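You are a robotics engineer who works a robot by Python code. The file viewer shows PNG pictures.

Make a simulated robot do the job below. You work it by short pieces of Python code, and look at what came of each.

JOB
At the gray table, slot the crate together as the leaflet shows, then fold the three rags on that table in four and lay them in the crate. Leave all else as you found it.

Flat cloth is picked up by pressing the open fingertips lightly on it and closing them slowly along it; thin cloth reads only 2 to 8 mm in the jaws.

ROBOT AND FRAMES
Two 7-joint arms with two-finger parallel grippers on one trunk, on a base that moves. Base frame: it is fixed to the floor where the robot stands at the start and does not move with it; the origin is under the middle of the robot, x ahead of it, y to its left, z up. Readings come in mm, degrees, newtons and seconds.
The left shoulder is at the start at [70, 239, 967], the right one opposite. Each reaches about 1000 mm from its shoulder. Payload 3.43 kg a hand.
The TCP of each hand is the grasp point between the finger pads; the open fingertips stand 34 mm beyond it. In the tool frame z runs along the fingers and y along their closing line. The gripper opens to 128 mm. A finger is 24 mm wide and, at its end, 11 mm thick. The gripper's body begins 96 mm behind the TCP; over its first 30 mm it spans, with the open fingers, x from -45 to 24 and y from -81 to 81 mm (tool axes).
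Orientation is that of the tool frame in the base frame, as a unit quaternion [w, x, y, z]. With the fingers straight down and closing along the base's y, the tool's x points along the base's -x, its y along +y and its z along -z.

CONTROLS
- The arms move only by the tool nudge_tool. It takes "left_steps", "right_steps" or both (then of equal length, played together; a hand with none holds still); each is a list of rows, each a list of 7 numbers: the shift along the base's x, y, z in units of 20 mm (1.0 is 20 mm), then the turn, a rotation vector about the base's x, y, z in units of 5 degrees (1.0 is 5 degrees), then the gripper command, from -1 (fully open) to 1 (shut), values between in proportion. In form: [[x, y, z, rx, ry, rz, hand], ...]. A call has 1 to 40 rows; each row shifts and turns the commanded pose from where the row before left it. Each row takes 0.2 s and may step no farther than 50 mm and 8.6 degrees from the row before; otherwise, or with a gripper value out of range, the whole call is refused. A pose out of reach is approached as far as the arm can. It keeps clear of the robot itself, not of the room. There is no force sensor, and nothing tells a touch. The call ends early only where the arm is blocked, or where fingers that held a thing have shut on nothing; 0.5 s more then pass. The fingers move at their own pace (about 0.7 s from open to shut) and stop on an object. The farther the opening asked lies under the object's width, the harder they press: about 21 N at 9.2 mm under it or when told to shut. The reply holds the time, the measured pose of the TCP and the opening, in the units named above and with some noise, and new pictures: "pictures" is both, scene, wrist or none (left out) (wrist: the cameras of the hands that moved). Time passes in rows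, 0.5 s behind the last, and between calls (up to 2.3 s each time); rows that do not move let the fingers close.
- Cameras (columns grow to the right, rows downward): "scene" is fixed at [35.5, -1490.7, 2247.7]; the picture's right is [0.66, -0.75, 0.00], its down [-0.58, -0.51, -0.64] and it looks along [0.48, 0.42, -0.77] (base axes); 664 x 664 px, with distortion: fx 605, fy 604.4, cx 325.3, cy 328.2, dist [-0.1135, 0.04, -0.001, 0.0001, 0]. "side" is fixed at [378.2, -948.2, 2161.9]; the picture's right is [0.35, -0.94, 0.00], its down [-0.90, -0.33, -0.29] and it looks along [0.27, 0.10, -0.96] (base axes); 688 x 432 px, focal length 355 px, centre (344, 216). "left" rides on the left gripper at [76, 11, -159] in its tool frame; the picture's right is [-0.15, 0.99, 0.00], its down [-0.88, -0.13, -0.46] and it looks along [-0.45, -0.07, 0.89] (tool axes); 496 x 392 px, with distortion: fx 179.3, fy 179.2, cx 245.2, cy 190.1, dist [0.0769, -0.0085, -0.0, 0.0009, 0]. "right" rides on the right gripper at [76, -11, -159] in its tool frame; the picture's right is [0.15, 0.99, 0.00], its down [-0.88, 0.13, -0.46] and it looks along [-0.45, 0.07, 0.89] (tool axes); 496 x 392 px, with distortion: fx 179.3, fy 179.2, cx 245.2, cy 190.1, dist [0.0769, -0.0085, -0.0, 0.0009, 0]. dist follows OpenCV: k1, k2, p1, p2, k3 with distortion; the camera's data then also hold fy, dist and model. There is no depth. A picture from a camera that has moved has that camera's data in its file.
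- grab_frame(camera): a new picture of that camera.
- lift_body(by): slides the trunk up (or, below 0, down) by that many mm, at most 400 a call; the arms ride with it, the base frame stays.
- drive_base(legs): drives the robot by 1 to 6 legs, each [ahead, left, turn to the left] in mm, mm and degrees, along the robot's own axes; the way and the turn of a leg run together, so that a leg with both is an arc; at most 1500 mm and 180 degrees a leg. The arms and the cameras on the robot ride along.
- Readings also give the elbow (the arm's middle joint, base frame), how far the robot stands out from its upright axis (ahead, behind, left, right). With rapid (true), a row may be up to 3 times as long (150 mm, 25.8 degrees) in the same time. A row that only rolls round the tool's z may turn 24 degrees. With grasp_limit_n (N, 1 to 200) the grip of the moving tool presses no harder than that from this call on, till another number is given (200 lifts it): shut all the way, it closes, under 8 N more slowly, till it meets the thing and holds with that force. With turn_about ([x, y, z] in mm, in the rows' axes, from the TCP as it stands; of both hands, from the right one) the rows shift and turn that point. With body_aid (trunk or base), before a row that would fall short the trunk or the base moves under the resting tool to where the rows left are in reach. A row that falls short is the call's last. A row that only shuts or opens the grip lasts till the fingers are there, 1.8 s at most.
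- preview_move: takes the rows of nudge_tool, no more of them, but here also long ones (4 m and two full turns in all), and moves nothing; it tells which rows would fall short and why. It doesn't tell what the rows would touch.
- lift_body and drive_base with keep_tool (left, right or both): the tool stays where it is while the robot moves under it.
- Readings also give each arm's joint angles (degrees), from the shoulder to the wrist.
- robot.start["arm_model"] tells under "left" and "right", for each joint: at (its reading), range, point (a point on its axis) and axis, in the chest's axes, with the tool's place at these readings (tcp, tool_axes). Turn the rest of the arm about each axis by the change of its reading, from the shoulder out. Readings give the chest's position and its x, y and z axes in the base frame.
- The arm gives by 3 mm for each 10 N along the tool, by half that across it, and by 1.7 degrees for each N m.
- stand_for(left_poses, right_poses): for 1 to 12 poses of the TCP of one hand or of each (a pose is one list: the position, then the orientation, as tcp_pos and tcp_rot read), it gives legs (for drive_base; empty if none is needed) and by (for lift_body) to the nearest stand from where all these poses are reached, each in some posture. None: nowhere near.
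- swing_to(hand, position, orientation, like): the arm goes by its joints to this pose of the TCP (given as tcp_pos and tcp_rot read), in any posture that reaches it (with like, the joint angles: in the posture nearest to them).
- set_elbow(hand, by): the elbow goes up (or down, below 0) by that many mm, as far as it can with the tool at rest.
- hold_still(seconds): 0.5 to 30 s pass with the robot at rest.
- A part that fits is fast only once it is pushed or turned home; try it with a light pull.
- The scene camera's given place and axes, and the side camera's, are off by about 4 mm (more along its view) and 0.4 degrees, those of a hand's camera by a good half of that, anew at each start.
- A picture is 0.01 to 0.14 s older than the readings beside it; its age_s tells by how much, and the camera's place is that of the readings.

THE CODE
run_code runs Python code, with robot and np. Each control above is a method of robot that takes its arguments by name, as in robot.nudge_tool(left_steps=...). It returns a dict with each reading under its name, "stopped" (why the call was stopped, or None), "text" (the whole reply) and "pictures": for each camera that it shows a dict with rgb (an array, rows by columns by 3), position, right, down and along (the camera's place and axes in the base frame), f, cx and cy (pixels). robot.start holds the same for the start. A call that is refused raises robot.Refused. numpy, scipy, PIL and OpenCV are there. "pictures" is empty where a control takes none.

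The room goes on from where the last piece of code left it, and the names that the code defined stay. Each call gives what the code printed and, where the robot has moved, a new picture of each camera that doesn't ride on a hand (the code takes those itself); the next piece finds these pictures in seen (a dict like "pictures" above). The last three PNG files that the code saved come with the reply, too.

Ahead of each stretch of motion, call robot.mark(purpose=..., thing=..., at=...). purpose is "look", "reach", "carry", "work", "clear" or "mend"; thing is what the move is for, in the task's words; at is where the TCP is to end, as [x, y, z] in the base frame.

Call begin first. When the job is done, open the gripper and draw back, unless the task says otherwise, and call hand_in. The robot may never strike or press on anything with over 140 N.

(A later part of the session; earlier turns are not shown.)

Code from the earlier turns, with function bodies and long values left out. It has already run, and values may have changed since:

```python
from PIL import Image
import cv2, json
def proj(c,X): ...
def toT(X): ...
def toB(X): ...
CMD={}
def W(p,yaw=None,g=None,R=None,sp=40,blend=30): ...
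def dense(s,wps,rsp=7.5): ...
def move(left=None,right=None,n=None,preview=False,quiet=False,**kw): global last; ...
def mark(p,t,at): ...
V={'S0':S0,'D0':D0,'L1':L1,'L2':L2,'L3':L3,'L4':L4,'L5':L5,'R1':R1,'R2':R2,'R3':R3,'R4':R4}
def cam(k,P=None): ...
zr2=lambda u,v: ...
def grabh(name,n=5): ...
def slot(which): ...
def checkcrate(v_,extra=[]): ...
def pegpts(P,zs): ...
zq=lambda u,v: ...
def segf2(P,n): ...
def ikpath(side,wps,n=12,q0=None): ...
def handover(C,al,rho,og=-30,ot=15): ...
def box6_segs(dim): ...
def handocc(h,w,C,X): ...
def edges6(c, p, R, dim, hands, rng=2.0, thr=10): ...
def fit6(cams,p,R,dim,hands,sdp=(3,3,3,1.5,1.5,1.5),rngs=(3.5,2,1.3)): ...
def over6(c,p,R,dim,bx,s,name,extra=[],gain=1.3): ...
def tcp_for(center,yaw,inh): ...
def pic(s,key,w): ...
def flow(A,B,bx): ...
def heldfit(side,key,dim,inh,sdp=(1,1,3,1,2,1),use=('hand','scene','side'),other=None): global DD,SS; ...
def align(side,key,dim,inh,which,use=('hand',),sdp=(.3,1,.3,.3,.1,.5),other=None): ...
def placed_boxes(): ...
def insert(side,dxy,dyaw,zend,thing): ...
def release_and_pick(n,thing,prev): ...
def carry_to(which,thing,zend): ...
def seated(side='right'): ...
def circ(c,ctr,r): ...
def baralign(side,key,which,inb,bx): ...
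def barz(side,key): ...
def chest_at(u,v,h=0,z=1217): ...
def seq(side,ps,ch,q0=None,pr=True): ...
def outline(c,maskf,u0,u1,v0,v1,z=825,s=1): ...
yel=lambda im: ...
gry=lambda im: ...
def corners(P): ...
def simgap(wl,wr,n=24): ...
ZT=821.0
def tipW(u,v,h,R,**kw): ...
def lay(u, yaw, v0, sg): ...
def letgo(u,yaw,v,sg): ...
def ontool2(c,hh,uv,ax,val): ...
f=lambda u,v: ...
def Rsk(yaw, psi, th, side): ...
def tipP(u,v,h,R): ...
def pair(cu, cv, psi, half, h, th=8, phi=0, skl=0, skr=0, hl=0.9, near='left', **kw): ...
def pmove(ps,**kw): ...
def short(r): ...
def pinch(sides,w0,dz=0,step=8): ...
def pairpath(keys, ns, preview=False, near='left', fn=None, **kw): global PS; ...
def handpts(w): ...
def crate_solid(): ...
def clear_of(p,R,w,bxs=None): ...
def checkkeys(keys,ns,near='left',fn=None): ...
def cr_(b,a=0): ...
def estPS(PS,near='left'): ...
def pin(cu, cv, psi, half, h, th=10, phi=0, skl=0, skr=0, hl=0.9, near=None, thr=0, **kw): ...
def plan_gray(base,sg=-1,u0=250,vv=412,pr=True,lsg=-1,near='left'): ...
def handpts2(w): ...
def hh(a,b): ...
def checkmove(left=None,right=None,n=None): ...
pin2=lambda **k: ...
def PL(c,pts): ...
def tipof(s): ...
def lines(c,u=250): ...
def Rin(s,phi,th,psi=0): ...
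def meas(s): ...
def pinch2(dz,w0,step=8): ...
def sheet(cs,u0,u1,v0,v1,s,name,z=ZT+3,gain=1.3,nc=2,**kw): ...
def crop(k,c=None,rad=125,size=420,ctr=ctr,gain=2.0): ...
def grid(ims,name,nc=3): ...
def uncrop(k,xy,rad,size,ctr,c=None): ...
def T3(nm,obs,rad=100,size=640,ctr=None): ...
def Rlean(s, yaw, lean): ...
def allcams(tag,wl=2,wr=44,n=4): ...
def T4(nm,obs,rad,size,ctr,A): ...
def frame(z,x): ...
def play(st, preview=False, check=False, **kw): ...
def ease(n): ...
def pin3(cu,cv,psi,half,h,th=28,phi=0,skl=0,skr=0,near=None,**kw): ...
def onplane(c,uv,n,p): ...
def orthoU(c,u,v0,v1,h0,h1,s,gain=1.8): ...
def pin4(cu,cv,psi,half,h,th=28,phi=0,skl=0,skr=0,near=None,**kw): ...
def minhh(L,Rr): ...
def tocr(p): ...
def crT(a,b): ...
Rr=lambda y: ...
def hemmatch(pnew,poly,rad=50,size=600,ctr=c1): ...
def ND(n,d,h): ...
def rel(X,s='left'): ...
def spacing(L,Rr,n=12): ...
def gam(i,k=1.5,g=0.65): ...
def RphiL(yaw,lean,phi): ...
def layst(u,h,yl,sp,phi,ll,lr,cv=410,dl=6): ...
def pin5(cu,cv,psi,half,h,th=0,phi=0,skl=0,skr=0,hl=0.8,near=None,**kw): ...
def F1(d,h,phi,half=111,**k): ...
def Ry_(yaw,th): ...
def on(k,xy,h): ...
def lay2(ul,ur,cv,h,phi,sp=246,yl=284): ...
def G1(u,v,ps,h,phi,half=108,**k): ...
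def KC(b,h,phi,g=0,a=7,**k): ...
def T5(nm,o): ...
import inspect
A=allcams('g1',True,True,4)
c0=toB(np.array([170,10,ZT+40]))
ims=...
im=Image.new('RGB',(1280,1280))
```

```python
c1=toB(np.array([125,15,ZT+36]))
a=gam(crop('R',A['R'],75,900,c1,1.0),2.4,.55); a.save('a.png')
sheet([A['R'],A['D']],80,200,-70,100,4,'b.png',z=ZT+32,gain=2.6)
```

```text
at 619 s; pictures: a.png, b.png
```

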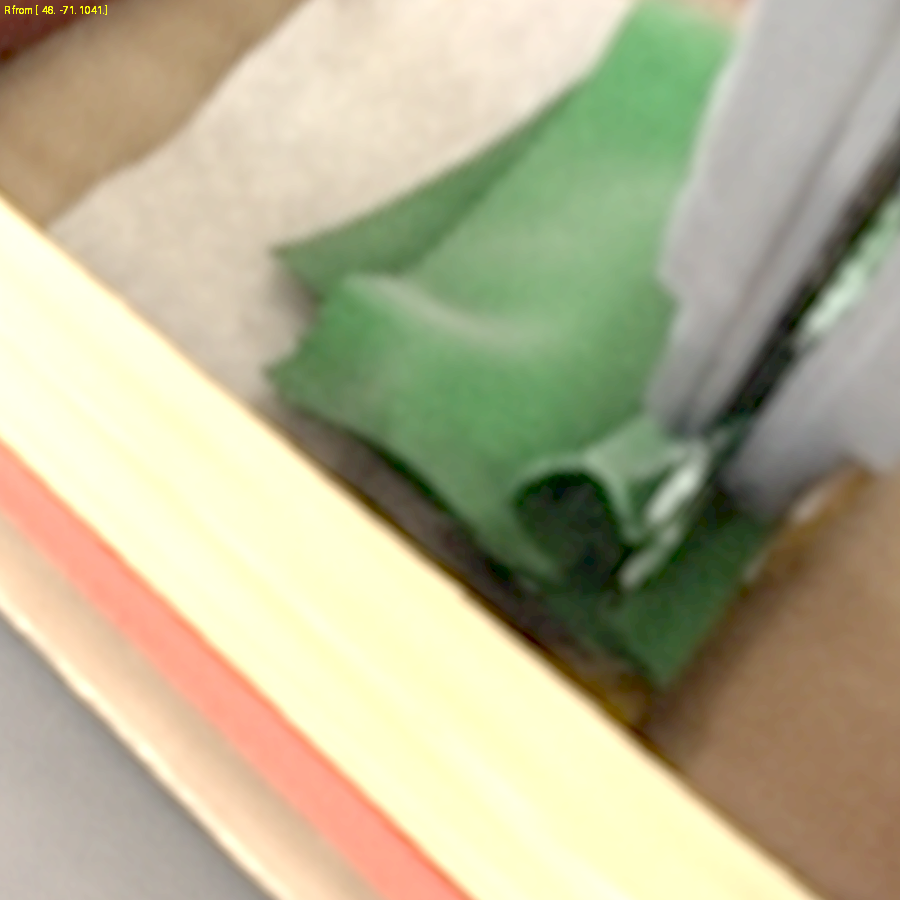

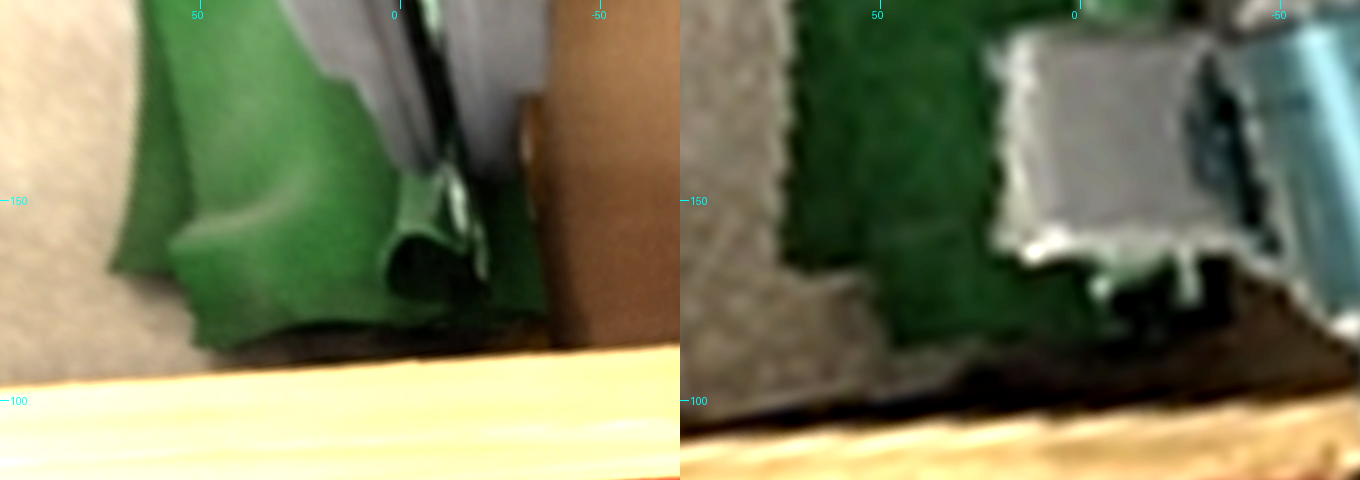

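```python
ks=list(V.keys()); print(ks[-30:])
for k in ks[-16:]:
    c=cam(k); print(k,(toT(np.array(c['tcp']))-[0,0,ZT]).round(), tocr(toT(np.array(c['tcp']))))
```

```text
['Lu4', 'Ru4', 'Lu5', 'Ru5', 'Lu6', 'Ru6', 'Lu7', 'Ru7', 'Lu8', 'Ru8', 'Lu9', 'Ru9', 'Lt0', 'Rt0', 'Lt1', 'Rt1', 'Lt2', 'Rt2', 'Lt3', 'Rt3', 'Lt4', 'Rt4', 'Lt5', 'Rt5', 'Lt6', 'Rt6', 'Lt7', 'Rt7', 'Lt8', 'Rt8']
Lt1 [290. 424.  36.] [137. 380.  36.]
Rt1 [213. 417.  36.] [ 59. 378.  36.]
Lt2 [290. 423.  37.] [136. 380.  37.]
Rt2 [213. 417.  36.] [ 59. 378.  36.]
Lt3 [290. 424.  93.] [137. 380.  93.]
Rt3 [214. 417.  93.] [ 60. 378.  93.]
Lt4 [216. 403. 311.] [ 61. 364. 311.]
Rt4 [141. 397. 307.] [-14. 363. 307.]
Lt5 [221.  52. 214.] [ 45.  13. 214.]
Rt5 [145.  45. 212.] [-32.  11. 212.]
Lt6 [222.  48. 160.] [ 45.   9. 160.]
Rt6 [146.  42. 158.] [-31.   8. 158.]
Lt7 [222.  48. 160.] [ 45.   9. 160.]
Rt7 [146.  42. 158.] [-31.   8. 158.]
Lt8 [226. -20.  84.] [ 45. -59.  84.]
Rt8 [150. -27.  82.] [-31. -61.  82.]
at 619 s; pictures: none, as the robot has not moved
```

```python
ims=[]
for k in ['Rt4','Rt5','Rt7','Lt4','Lt5','Lt7']:
    c=cam(k); cc=toB(toT(np.array(c['tcp']))+[35 if k[0]=='R' else -35,10,-85])
    ims.append(gam(crop(k,c,110,460,cc,1.0),1.6,.6))
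im=Image.new('RGB',(1380,920))
for i,x in enumerate(ims): im.paste(x,((i%3)*460,(i//3)*460))
im.save('a.png')
```

```text
at 619 s; pictures: a.png
```

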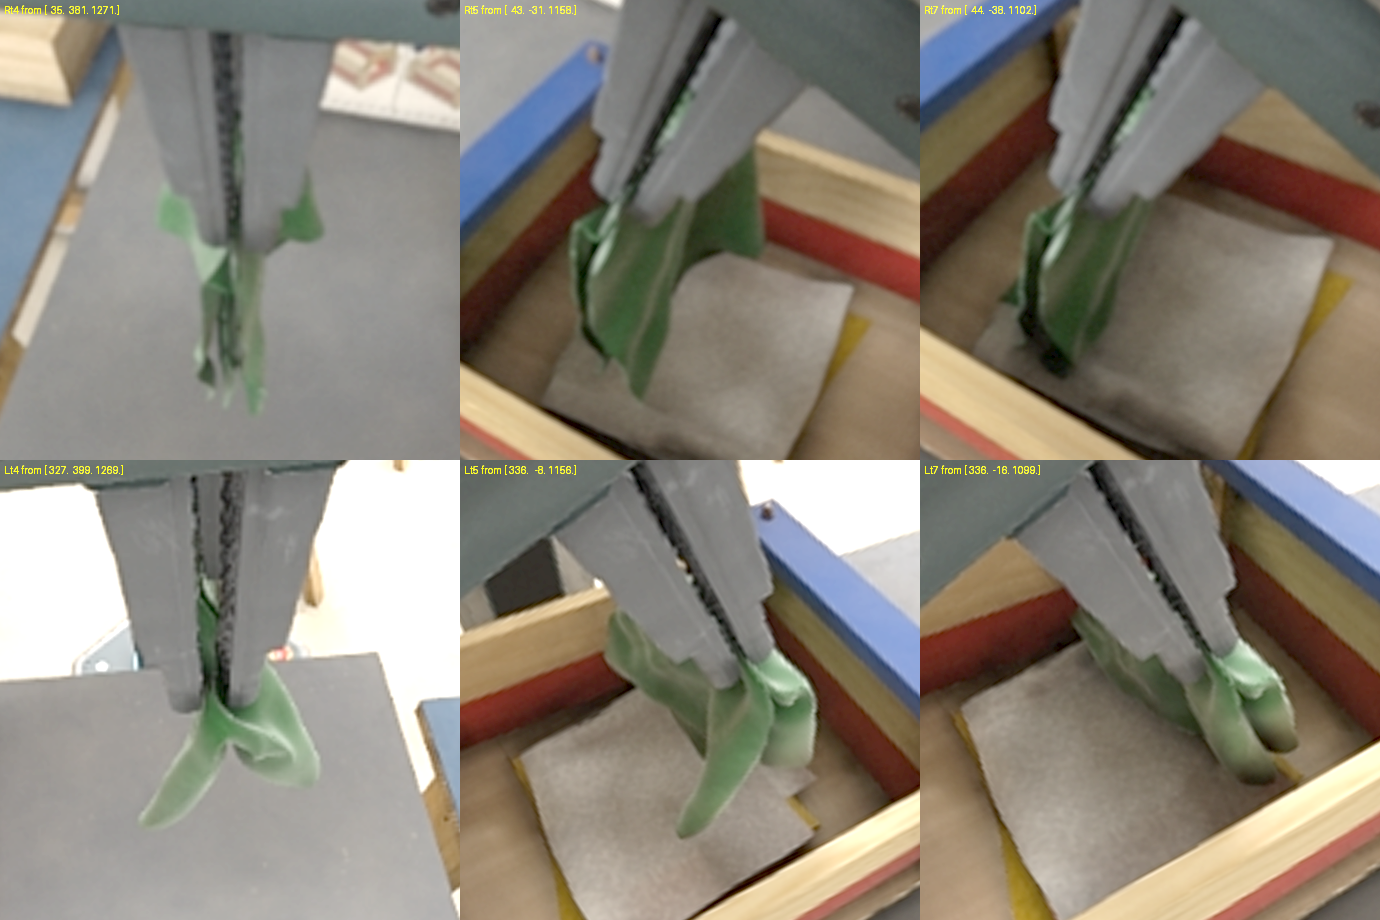

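```python
c=dict(A['R']); acc=[np.asarray(robot.grab_frame(camera='right')['pictures']['right']['rgb'],float) for i in range(14)]
c['rgb']=np.mean(acc,0).astype(np.float32)
c1=toB(np.array([122,-5,ZT+36]))
def cropf(c,ctr,rad,size):
    dist=np.linalg.norm(ctr-np.array(c['position'])); dirc=(ctr-np.array(c['position']))/dist
    up=np.array([0,0,1.]); rt=np.cross(dirc,up); rt/=np.linalg.norm(rt); dn=np.cross(dirc,rt)
    g=(np.arange(size)+.5)/size*2*rad-rad; xx,yy=np.meshgrid(g,g)
    X=ctr+xx.ravel()[:,None]*rt+yy.ravel()[:,None]*dn
    q=proj(c,X).astype(np.float32)
    return cv2.remap(c['rgb'],q[:,0].reshape(size,size),q[:,1].reshape(size,size),cv2.INTER_LANCZOS4)
x=cropf(c,c1,50,900)
x=x+1.2*(x-cv2.GaussianBlur(x,(0,0),14))
Image.fromarray((255*np.clip(x/70,0,1)**0.7).astype(np.uint8)).save('a.png')
```

```text
at 619 s; pictures: a.png
```

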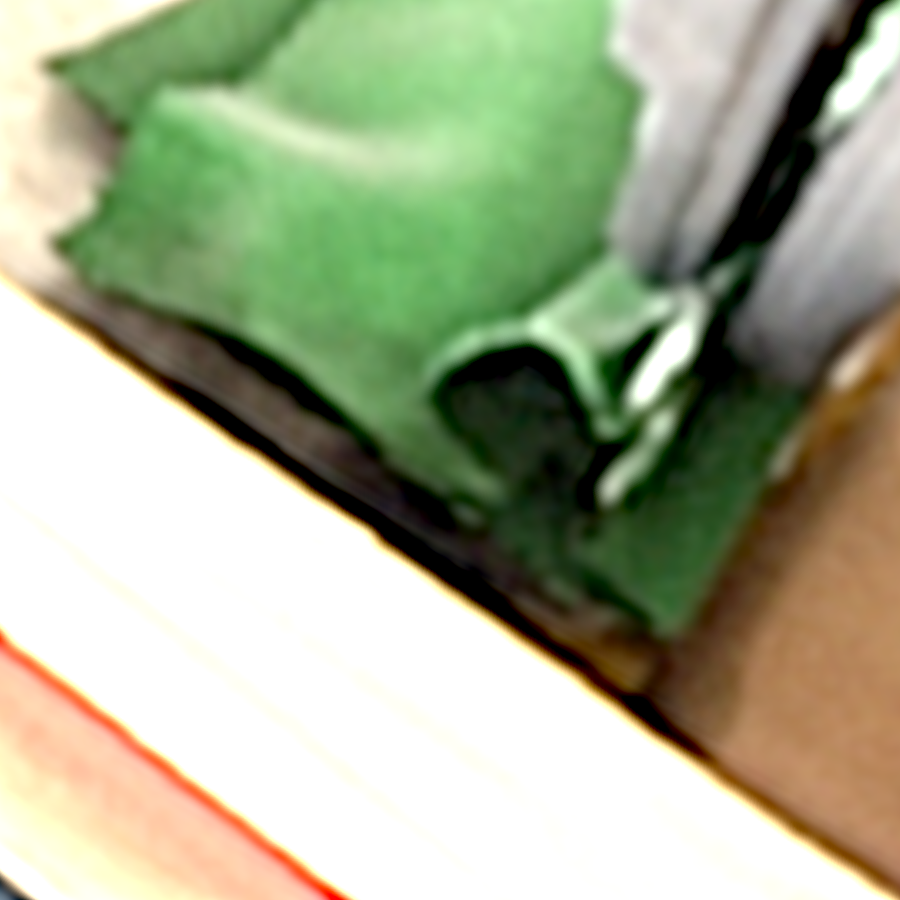

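```python
K=[KC(-55,55,-8,g=22,sp=0.25),KC(-73,57,0,g=22,sp=0.5)]
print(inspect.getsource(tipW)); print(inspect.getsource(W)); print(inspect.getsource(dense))
checkmove([k['left'] for k in K],[k['right'] for k in K])
pmove(K,preview=True)
```

```text
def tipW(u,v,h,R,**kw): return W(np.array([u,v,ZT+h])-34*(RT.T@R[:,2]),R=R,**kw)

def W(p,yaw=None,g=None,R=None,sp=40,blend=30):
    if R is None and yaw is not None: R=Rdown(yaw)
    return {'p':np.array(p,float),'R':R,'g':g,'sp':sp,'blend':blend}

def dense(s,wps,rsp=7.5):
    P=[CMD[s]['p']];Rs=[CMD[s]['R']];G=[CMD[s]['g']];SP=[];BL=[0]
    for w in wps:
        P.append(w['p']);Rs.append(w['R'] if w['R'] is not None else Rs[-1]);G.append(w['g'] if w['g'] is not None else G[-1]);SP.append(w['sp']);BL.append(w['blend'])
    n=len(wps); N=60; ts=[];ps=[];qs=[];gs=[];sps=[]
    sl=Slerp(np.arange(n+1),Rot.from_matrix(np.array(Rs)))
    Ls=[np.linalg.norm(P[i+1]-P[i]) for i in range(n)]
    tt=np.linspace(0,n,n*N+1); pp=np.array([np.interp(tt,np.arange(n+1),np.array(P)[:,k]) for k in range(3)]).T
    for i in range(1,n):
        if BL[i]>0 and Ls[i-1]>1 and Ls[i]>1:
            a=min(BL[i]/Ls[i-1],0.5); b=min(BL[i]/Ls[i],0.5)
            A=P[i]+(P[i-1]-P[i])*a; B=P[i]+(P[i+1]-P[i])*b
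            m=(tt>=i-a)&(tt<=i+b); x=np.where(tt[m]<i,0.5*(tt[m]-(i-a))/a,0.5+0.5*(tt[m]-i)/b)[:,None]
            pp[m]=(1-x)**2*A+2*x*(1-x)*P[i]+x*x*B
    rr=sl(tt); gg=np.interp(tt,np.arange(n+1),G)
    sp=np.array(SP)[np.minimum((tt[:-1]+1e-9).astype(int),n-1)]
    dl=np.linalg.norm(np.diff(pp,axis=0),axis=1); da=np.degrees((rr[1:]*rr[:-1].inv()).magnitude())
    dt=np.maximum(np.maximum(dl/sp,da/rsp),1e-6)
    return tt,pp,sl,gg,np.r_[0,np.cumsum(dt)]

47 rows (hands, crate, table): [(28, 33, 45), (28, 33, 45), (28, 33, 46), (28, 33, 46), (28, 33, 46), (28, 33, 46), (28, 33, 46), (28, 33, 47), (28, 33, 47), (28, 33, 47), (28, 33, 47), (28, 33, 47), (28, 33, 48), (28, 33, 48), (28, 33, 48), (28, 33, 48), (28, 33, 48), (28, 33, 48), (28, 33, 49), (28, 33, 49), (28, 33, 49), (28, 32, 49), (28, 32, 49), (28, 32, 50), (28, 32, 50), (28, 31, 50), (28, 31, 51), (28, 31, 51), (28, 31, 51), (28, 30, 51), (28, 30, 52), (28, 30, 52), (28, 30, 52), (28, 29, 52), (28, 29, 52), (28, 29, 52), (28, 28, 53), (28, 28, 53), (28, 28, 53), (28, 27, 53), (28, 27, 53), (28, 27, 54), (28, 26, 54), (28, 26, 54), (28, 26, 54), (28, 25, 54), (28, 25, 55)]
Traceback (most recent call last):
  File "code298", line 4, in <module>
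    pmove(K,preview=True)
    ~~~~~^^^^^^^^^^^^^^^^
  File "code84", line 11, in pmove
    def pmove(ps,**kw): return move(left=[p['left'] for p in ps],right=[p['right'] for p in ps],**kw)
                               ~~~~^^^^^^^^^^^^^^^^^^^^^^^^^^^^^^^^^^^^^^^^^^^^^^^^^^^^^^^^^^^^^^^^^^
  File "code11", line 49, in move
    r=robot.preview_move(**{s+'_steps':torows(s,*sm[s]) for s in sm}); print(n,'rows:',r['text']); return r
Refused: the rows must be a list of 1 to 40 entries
at 619 s; pictures: none, as the robot has not moved
```

```python
K=[KC(-55,55,-8,g=22,sp=1.6,blend=3),KC(-74,56,0,g=22,sp=5)]
checkmove([k['left'] for k in K],[k['right'] for k in K])
mark('clear','green rag',K[-1]['right']['p'])
pmove(K)
A=allcams('g2',True,True,4)
def four(A,c0,rad=110):
    ims=[gam(crop('R',A['R'],rad,640,c0,1.0),1.6,.6),gam(crop('L',A['L'],rad,640,c0,1.0),1.3,.6),gam(crop('D',A['D'],rad,640,c0,1.0),1.6,.6),gam(crop('S',A['S'],rad,640,c0,1.0),1.6,.6)]
    im=Image.new('RGB',(1280,1280))
    for i,x in enumerate(ims): im.paste(x,((i%2)*640,(i//2)*640))
    im.save('a.png')
four(A,toB(np.array([170,0,ZT+40])))
```

```text
7 rows (hands, crate, table): [(28, 33, 46), (28, 33, 47), (28, 33, 48), (28, 32, 50), (28, 29, 51), (28, 26, 53), (28, 24, 54)]
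left T [229.  -34.4 910.6] yaw -176.46 tilt 12.16 w 22.0 q [93, 5, -107, 81, -72, 76, 76] elb [ 160.  277. 1233.]
right T [150.8 -37.5 910.3] yaw 3.80 tilt 11.67 w 22.3 q [109, 18, -126, 126, -106, 58, -74] elb [ 125. -316. 1337.]
robot [-341.   38.] -0.1 chest z 1218.7 t 621.9 stopped: None
 err left [ 1.5  0.7 -0.6] [-0.37  0.13  0.05]
 err right [0.2 2.4 0. ] [0.02 0.34 0.25]
at 622 s; pictures: scene, side, a.png
```

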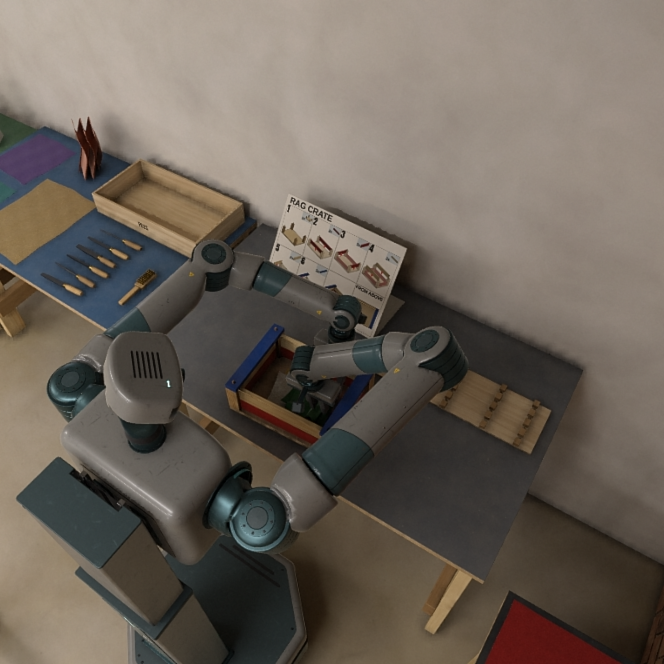

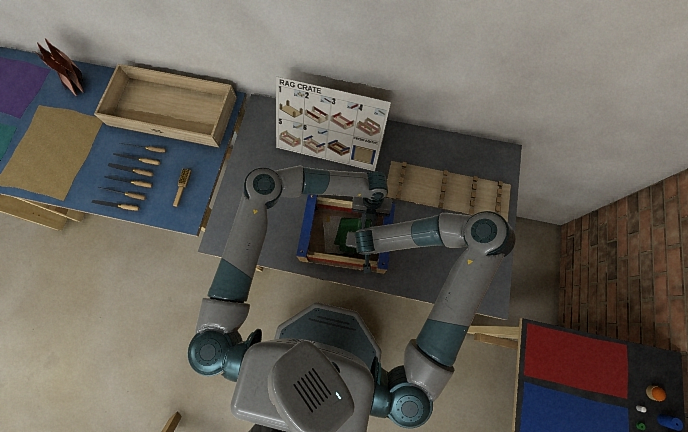

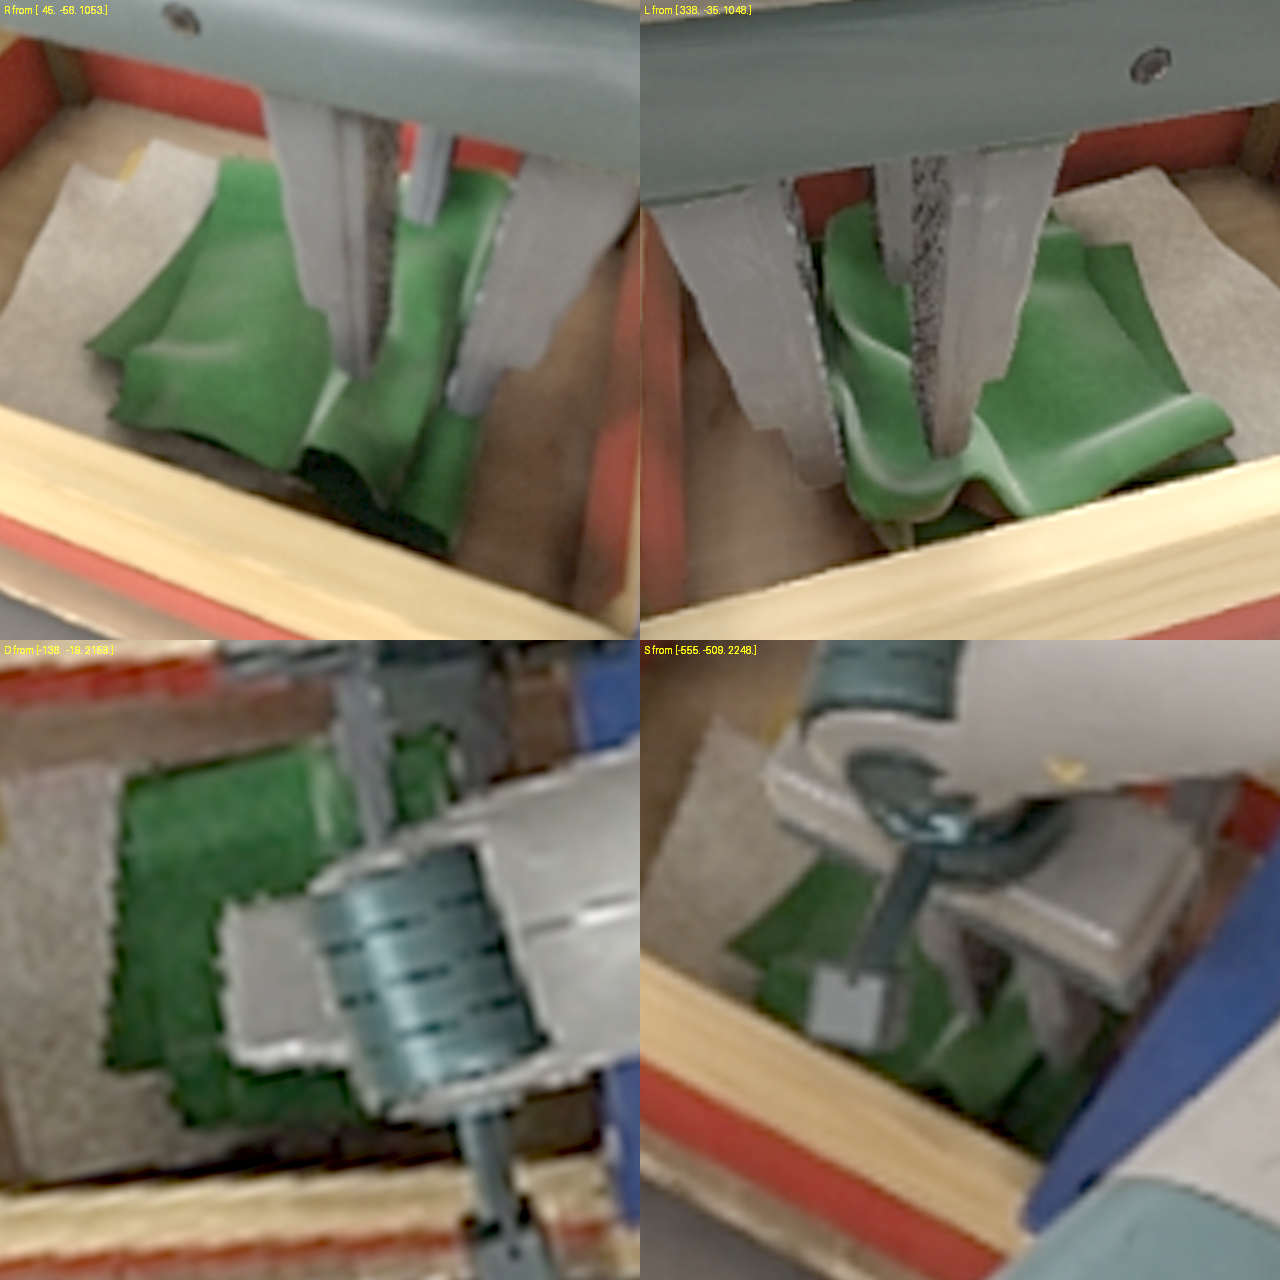

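```python
K=[KC(-80,64,1,g=26,sp=5,blend=6),KC(-78,125,2,g=26,sp=20)]
checkmove([k['left'] for k in K],[k['right'] for k in K])
mark('clear','green rag',K[-1]['right']['p'])
pmove(K)
A=allcams('g3',True,True,4)
four(A,toB(np.array([170,0,ZT+40])))
```

```text
6 rows (hands, crate, table): [(28, 22, 56), (28, 18, 60), (28, 17, 73), (28, 23, 93), (28, 24, 113), (28, 25, 122)]
left T [228.6 -37.  979.9] yaw -176.74 tilt 12.12 w 25.1 q [99, 6, -104, 83, -68, 79, 76] elb [ 156.  287. 1276.]
right T [150.8 -40.8 979.3] yaw 3.80 tilt 12.20 w 25.1 q [117, 19, -123, 128, -95, 60, -79] elb [ 102. -321. 1393.]
robot [-341.   38.] -0.2 chest z 1218.1 t 623.9 stopped: None
 err left [ 0.8  1.  -0.2] [ 0.12 -0.02  0.1 ]
 err right [0.1 1.9 0.1] [-0.03 -0.03 -0.2 ]
at 624 s; pictures: scene, side, a.png
```

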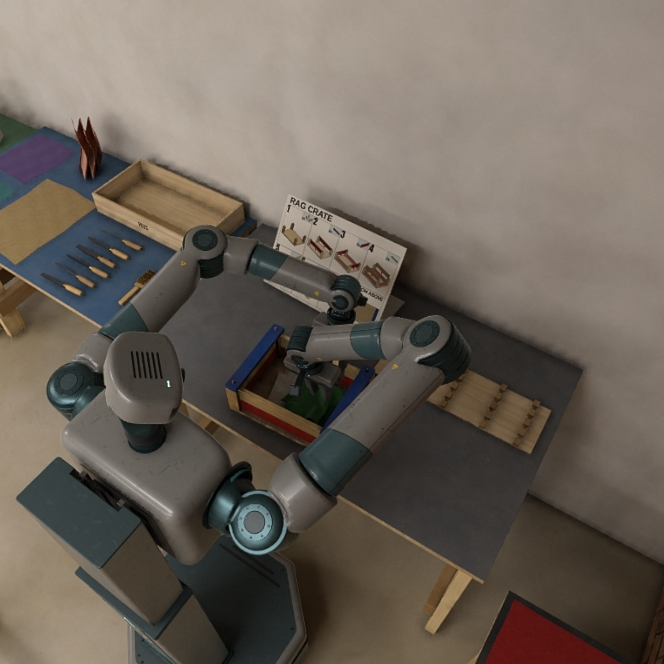

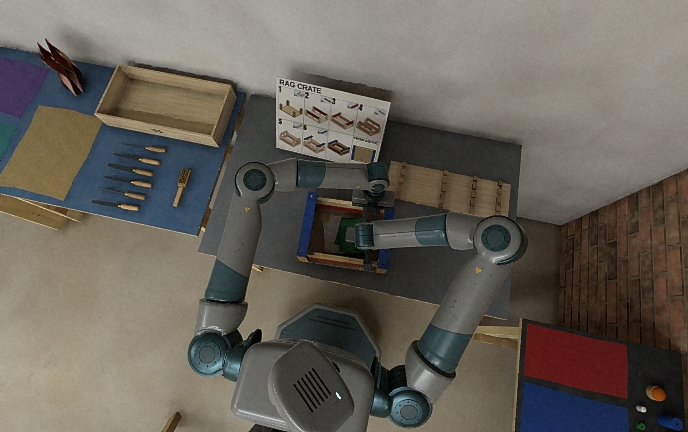

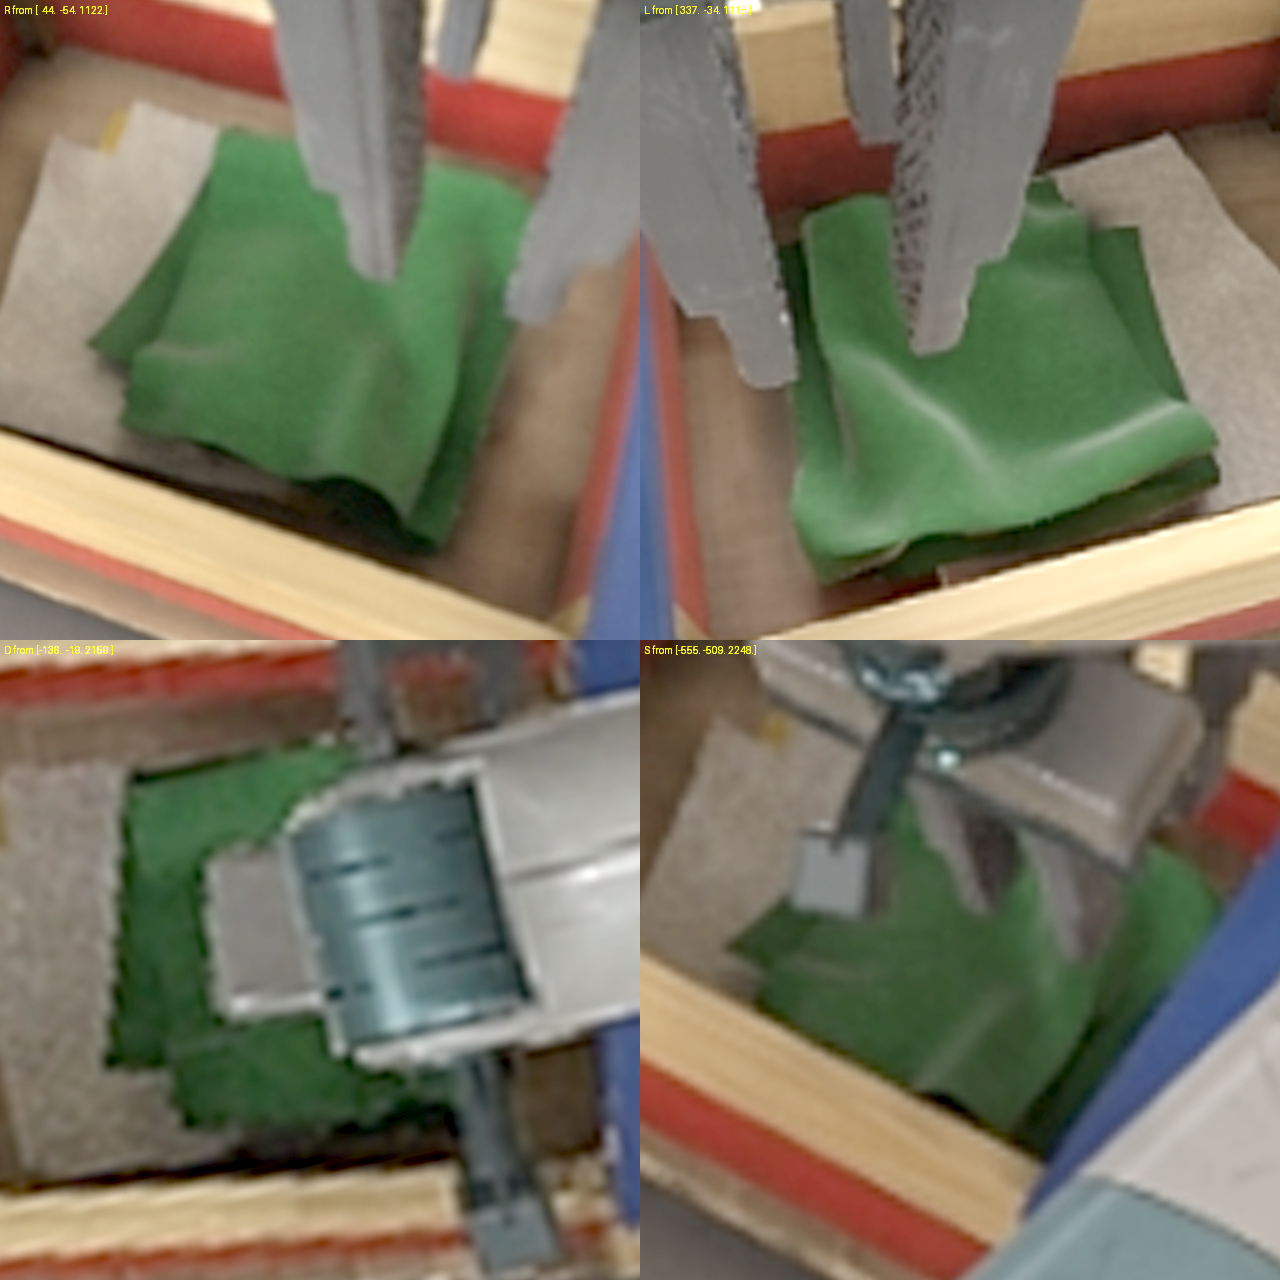

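```python
c0=toB(np.array([170,0,ZT+40]))
sheet([A['S'],A['D'],A['R'],A['L']],60,290,-110,130,2.6,'a.png',z=ZT+36,gain=1.7)
T4('BR',[('R',(90,346)),('L',(1138-640,228)),('D',(105,1065-640)),('S',(725-640,945-640))],110,640,c0,A)
T4('TL',[('R',(124,422)),('L',(1053-640,178)),('D',(184,1127-640))],110,640,c0,A)
T4('far top',[('R',(221,130)),('L',(1217-640,441))],110,640,c0,A)
T4('near fold',[('R',(440,548)),('L',(780-640,247))],110,640,c0,A)
T4('near hump',[('R',(345,478)),('L',(870-640,196)),('S',(945-640,1098-640))],110,640,c0,A)
T4('near top edge',[('R',(405,520)),('L',(803-640,217)),('S',(1008-640,1128-640))],110,640,c0,A)
T4('hem wave',[('R',(137,350)),('L',(1085-640,215))],110,640,c0,A)
```

```text
BR [135.  75.  28.] [[0.9, 0.6], [1.3, -0.4], [-0.2, 0.2], [0.0, -0.2]]
TL [112.  47.  38.] [[1.3, 0.6], [1.1, -0.4], [-0.1, 0.0]]
far top [232.  69.  41.] [[0.7, 0.3], [0.9, -0.2]]
near fold [116. -62.  27.] [[1.9, 0.4], [1.4, -0.2]]
near hump [118. -28.  49.] [[1.9, -0.2], [2.8, -1.0], [-0.9, -0.7]]
near top edge [118. -51.  45.] [[-0.3, 2.6], [1.7, -0.4], [-1.6, 0.5]]
hem wave [135.  53.  41.] [[1.0, 0.3], [0.8, -0.3]]
at 624 s; pictures: a.png
```

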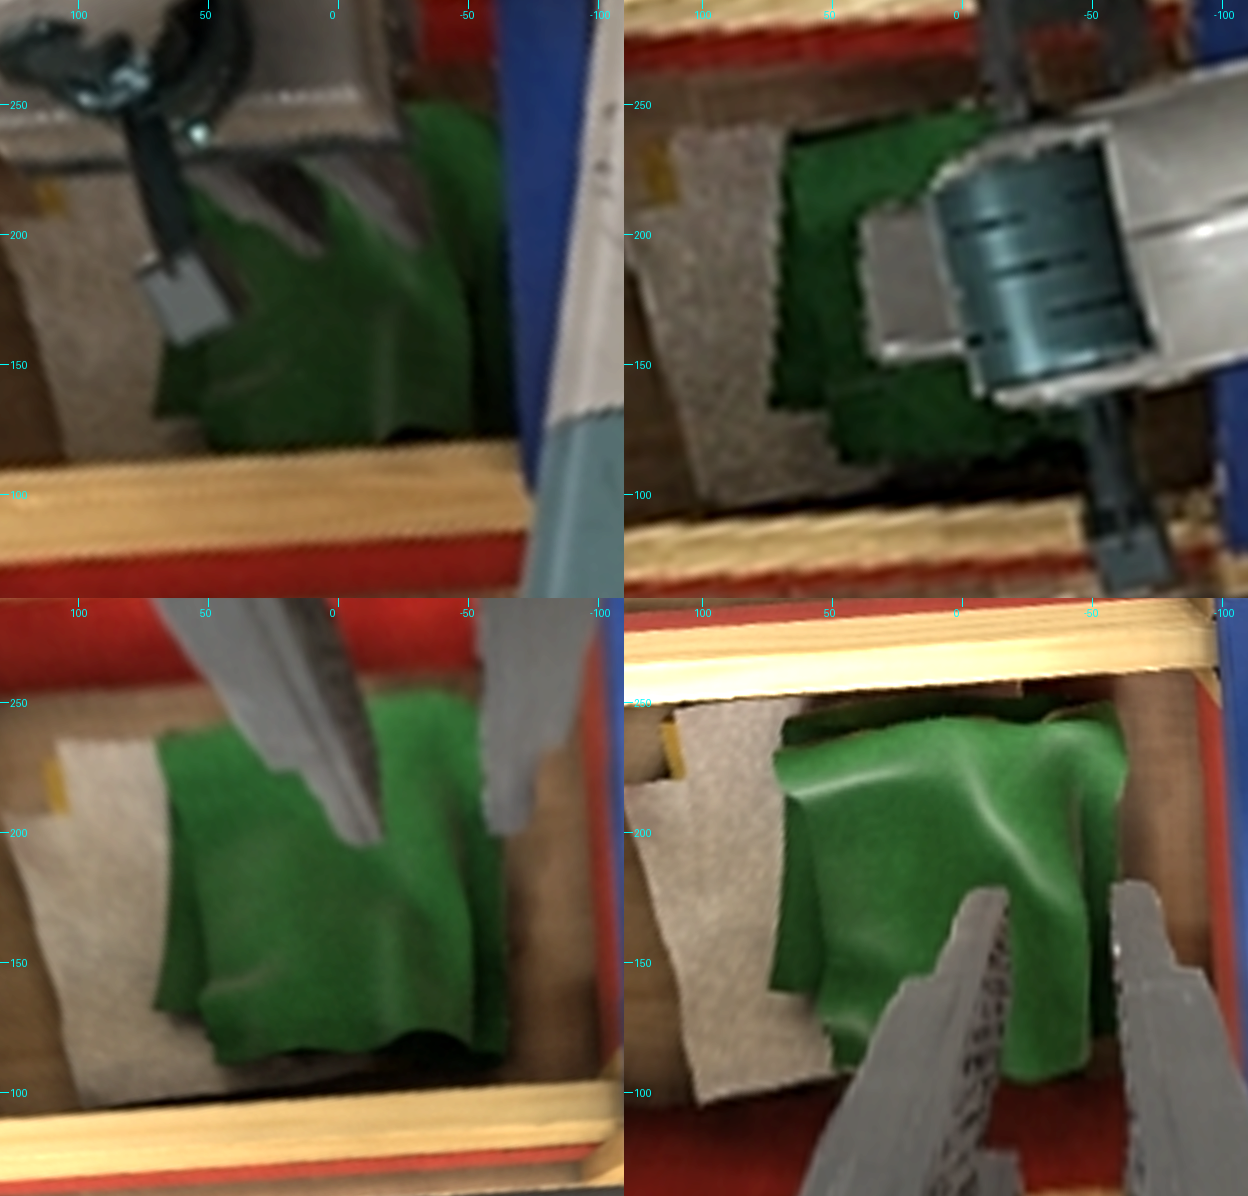

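```python
RL0=CMD['left']['R']; RR0=CMD['right']['R']
Lw=[tipW(226,-28,185,RL0,g=40,sp=30,blend=40),tipW(190,270,260,Ry_(165,5),g=128,sp=45)]
Rw=[tipW(150,-42,185,RR0,g=40,sp=30,blend=40),tipW(110,-260,230,Ry_(10,5),g=128,sp=35)]
checkmove(Lw,Rw); r=move(Lw,Rw,preview=True)
```

```text
10 rows (hands, crate, table): [(32, 31, 136), (38, 52, 163), (48, 70, 184), (74, 78, 192), (107, 84, 199), (167, 82, 205), (224, 87, 212), (283, 99, 219), (341, 115, 226), (366, 124, 229)]
10 rows: every row is in reach
at 624 s; pictures: scene, side
```

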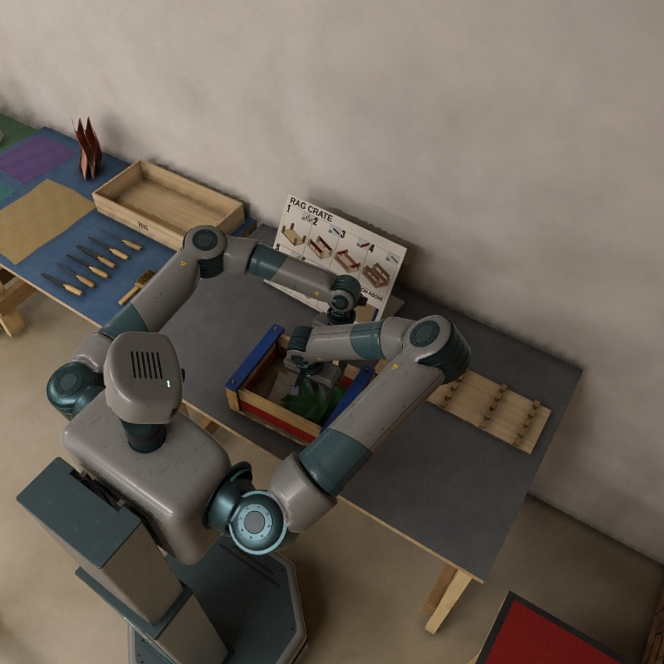

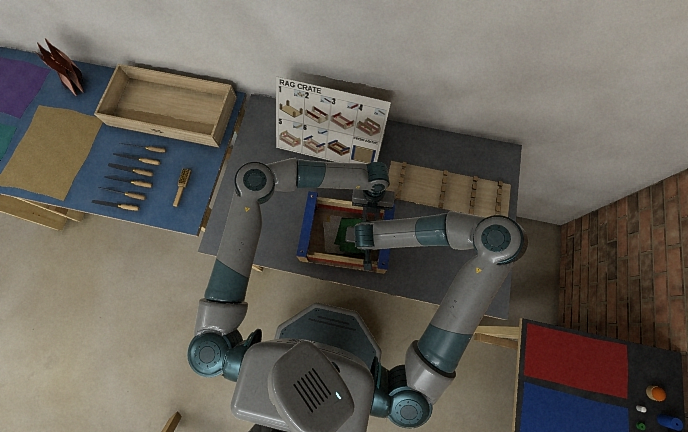

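```python
mark('clear','crate',Rw[-1]['p'])
r=move(Lw,Rw)
A=allcams('g4',128,128,6)
sheet([A['S'],A['D']],20,340,-160,230,2,'a.png',z=ZT+60,gain=1.6)
cc=toB(np.array([178,36,ZT+60]))
im=Image.new('RGB',(1400,1400))
for i,k in enumerate('RLDS'): im.paste(gam(crop(k,A[k],230,700,cc,1.0),1.4,.65),((i%2)*700,(i//2)*700))
im.save('b.png')
```

```text
left T [ 194.   270.2 1115.4] yaw 164.91 tilt 5.06 w 127.7 q [113, 45, -100, 110, -69, 94, 49] elb [  34.  555. 1340.]
right T [ 107.3 -258.9 1084.7] yaw 9.76 tilt 5.01 w 127.7 q [132, 59, -122, 133, -76, 77, -122] elb [ -79. -555. 1370.]
robot [-341.   38.] -0.1 chest z 1218.8 t 627.1 stopped: None
 err left [1.2 1.  0.5] [ 0.05  0.04 -0.09]
 err right [ 0.2  1.6 -0.2] [ 0.14  0.01 -0.23]
at 627 s; pictures: scene, side, a.png, b.png
```

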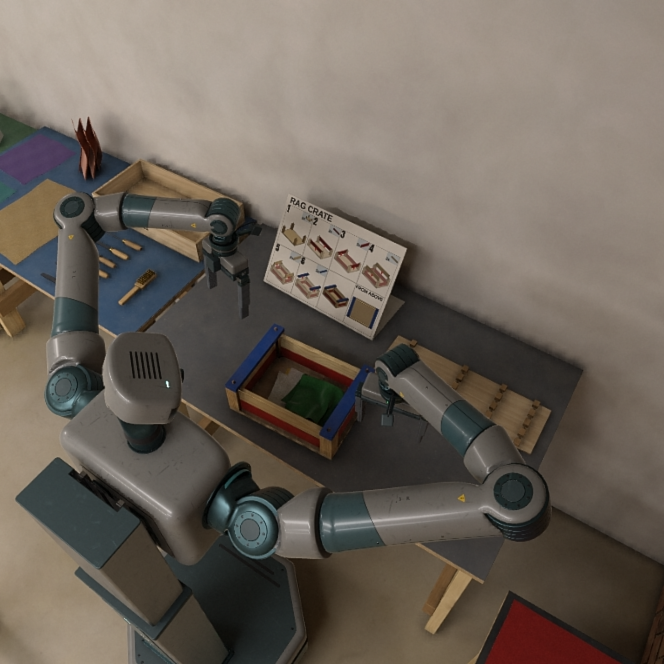

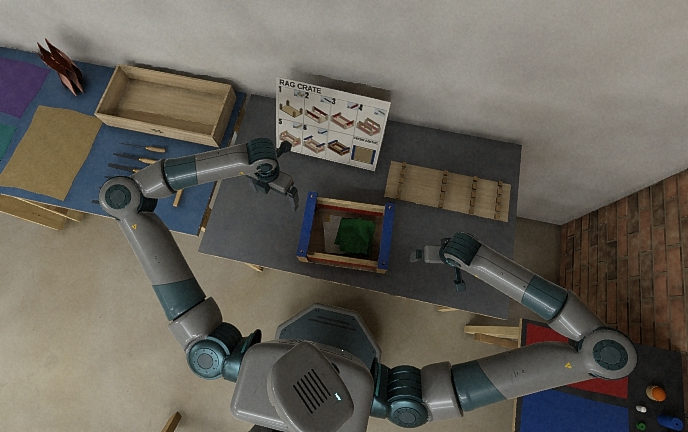

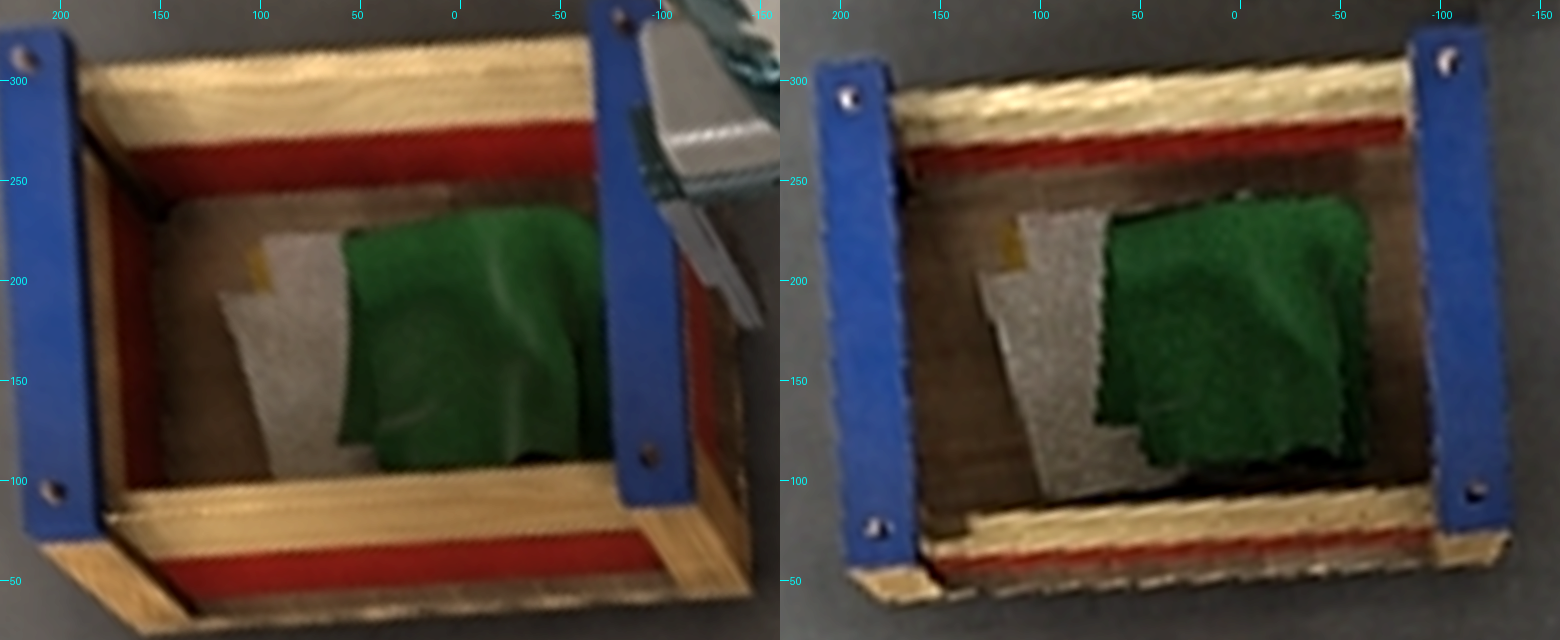

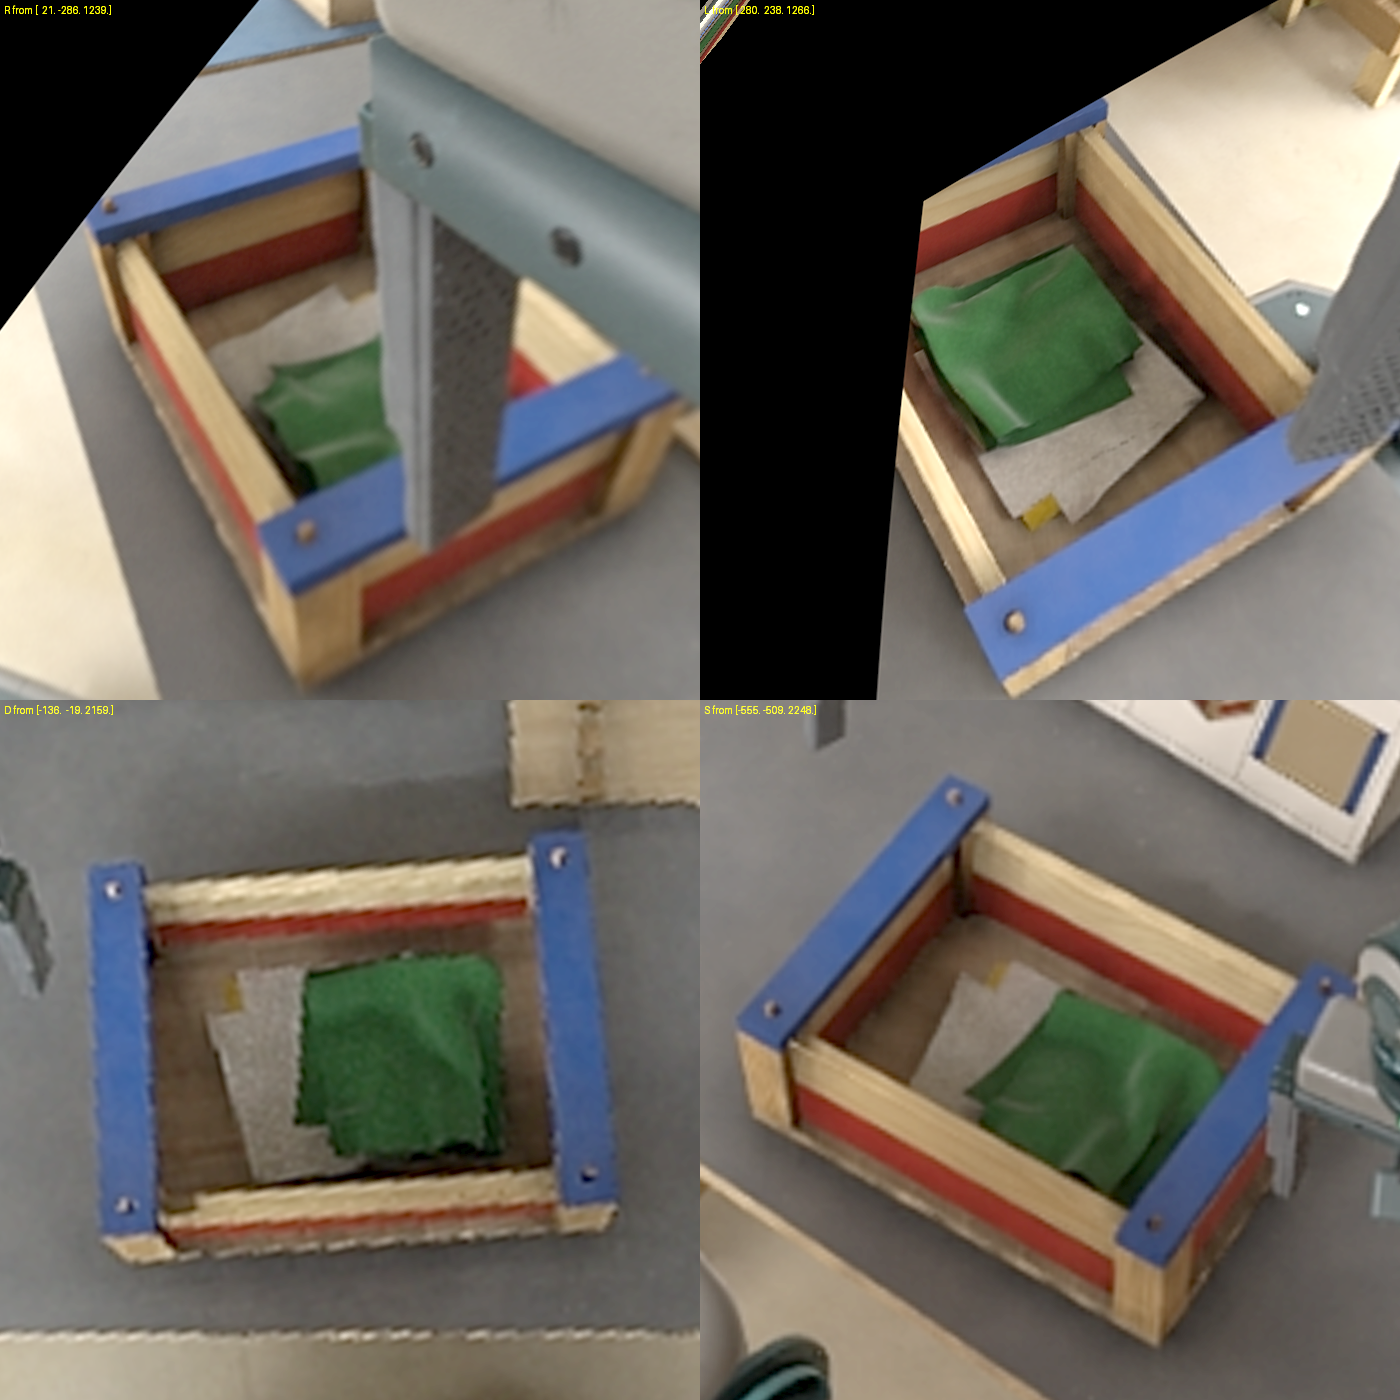

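```python
P0=robot.start['pictures']; print(P0.keys())
im=Image.new('RGB',(1376,664+432))
im.paste(gam(Image.fromarray(P0['scene']['rgb']),1.2,.8),(0,0)); im.paste(gam(Image.fromarray(np.clip(A['S']['rgb'],0,255).astype(np.uint8)),1.2,.8),(688,0))
if 'side' in P0: im.paste(gam(Image.fromarray(P0['side']['rgb']),1.2,.8),(0,664))
im.paste(gam(Image.fromarray(np.clip(A['D']['rgb'],0,255).astype(np.uint8)),1.2,.8),(688,664)); im.save('a.png')
Image.fromarray(np.clip(A['S']['rgb'],0,255).astype(np.uint8)).crop((215,185,425,465)).resize((1050,1400),Image.LANCZOS).point(lambda x:min(255,int(x*1.35))).save('b.png')
```

```text
dict_keys(['scene', 'right', 'left', 'side'])
at 627 s; pictures: a.png, b.png
```

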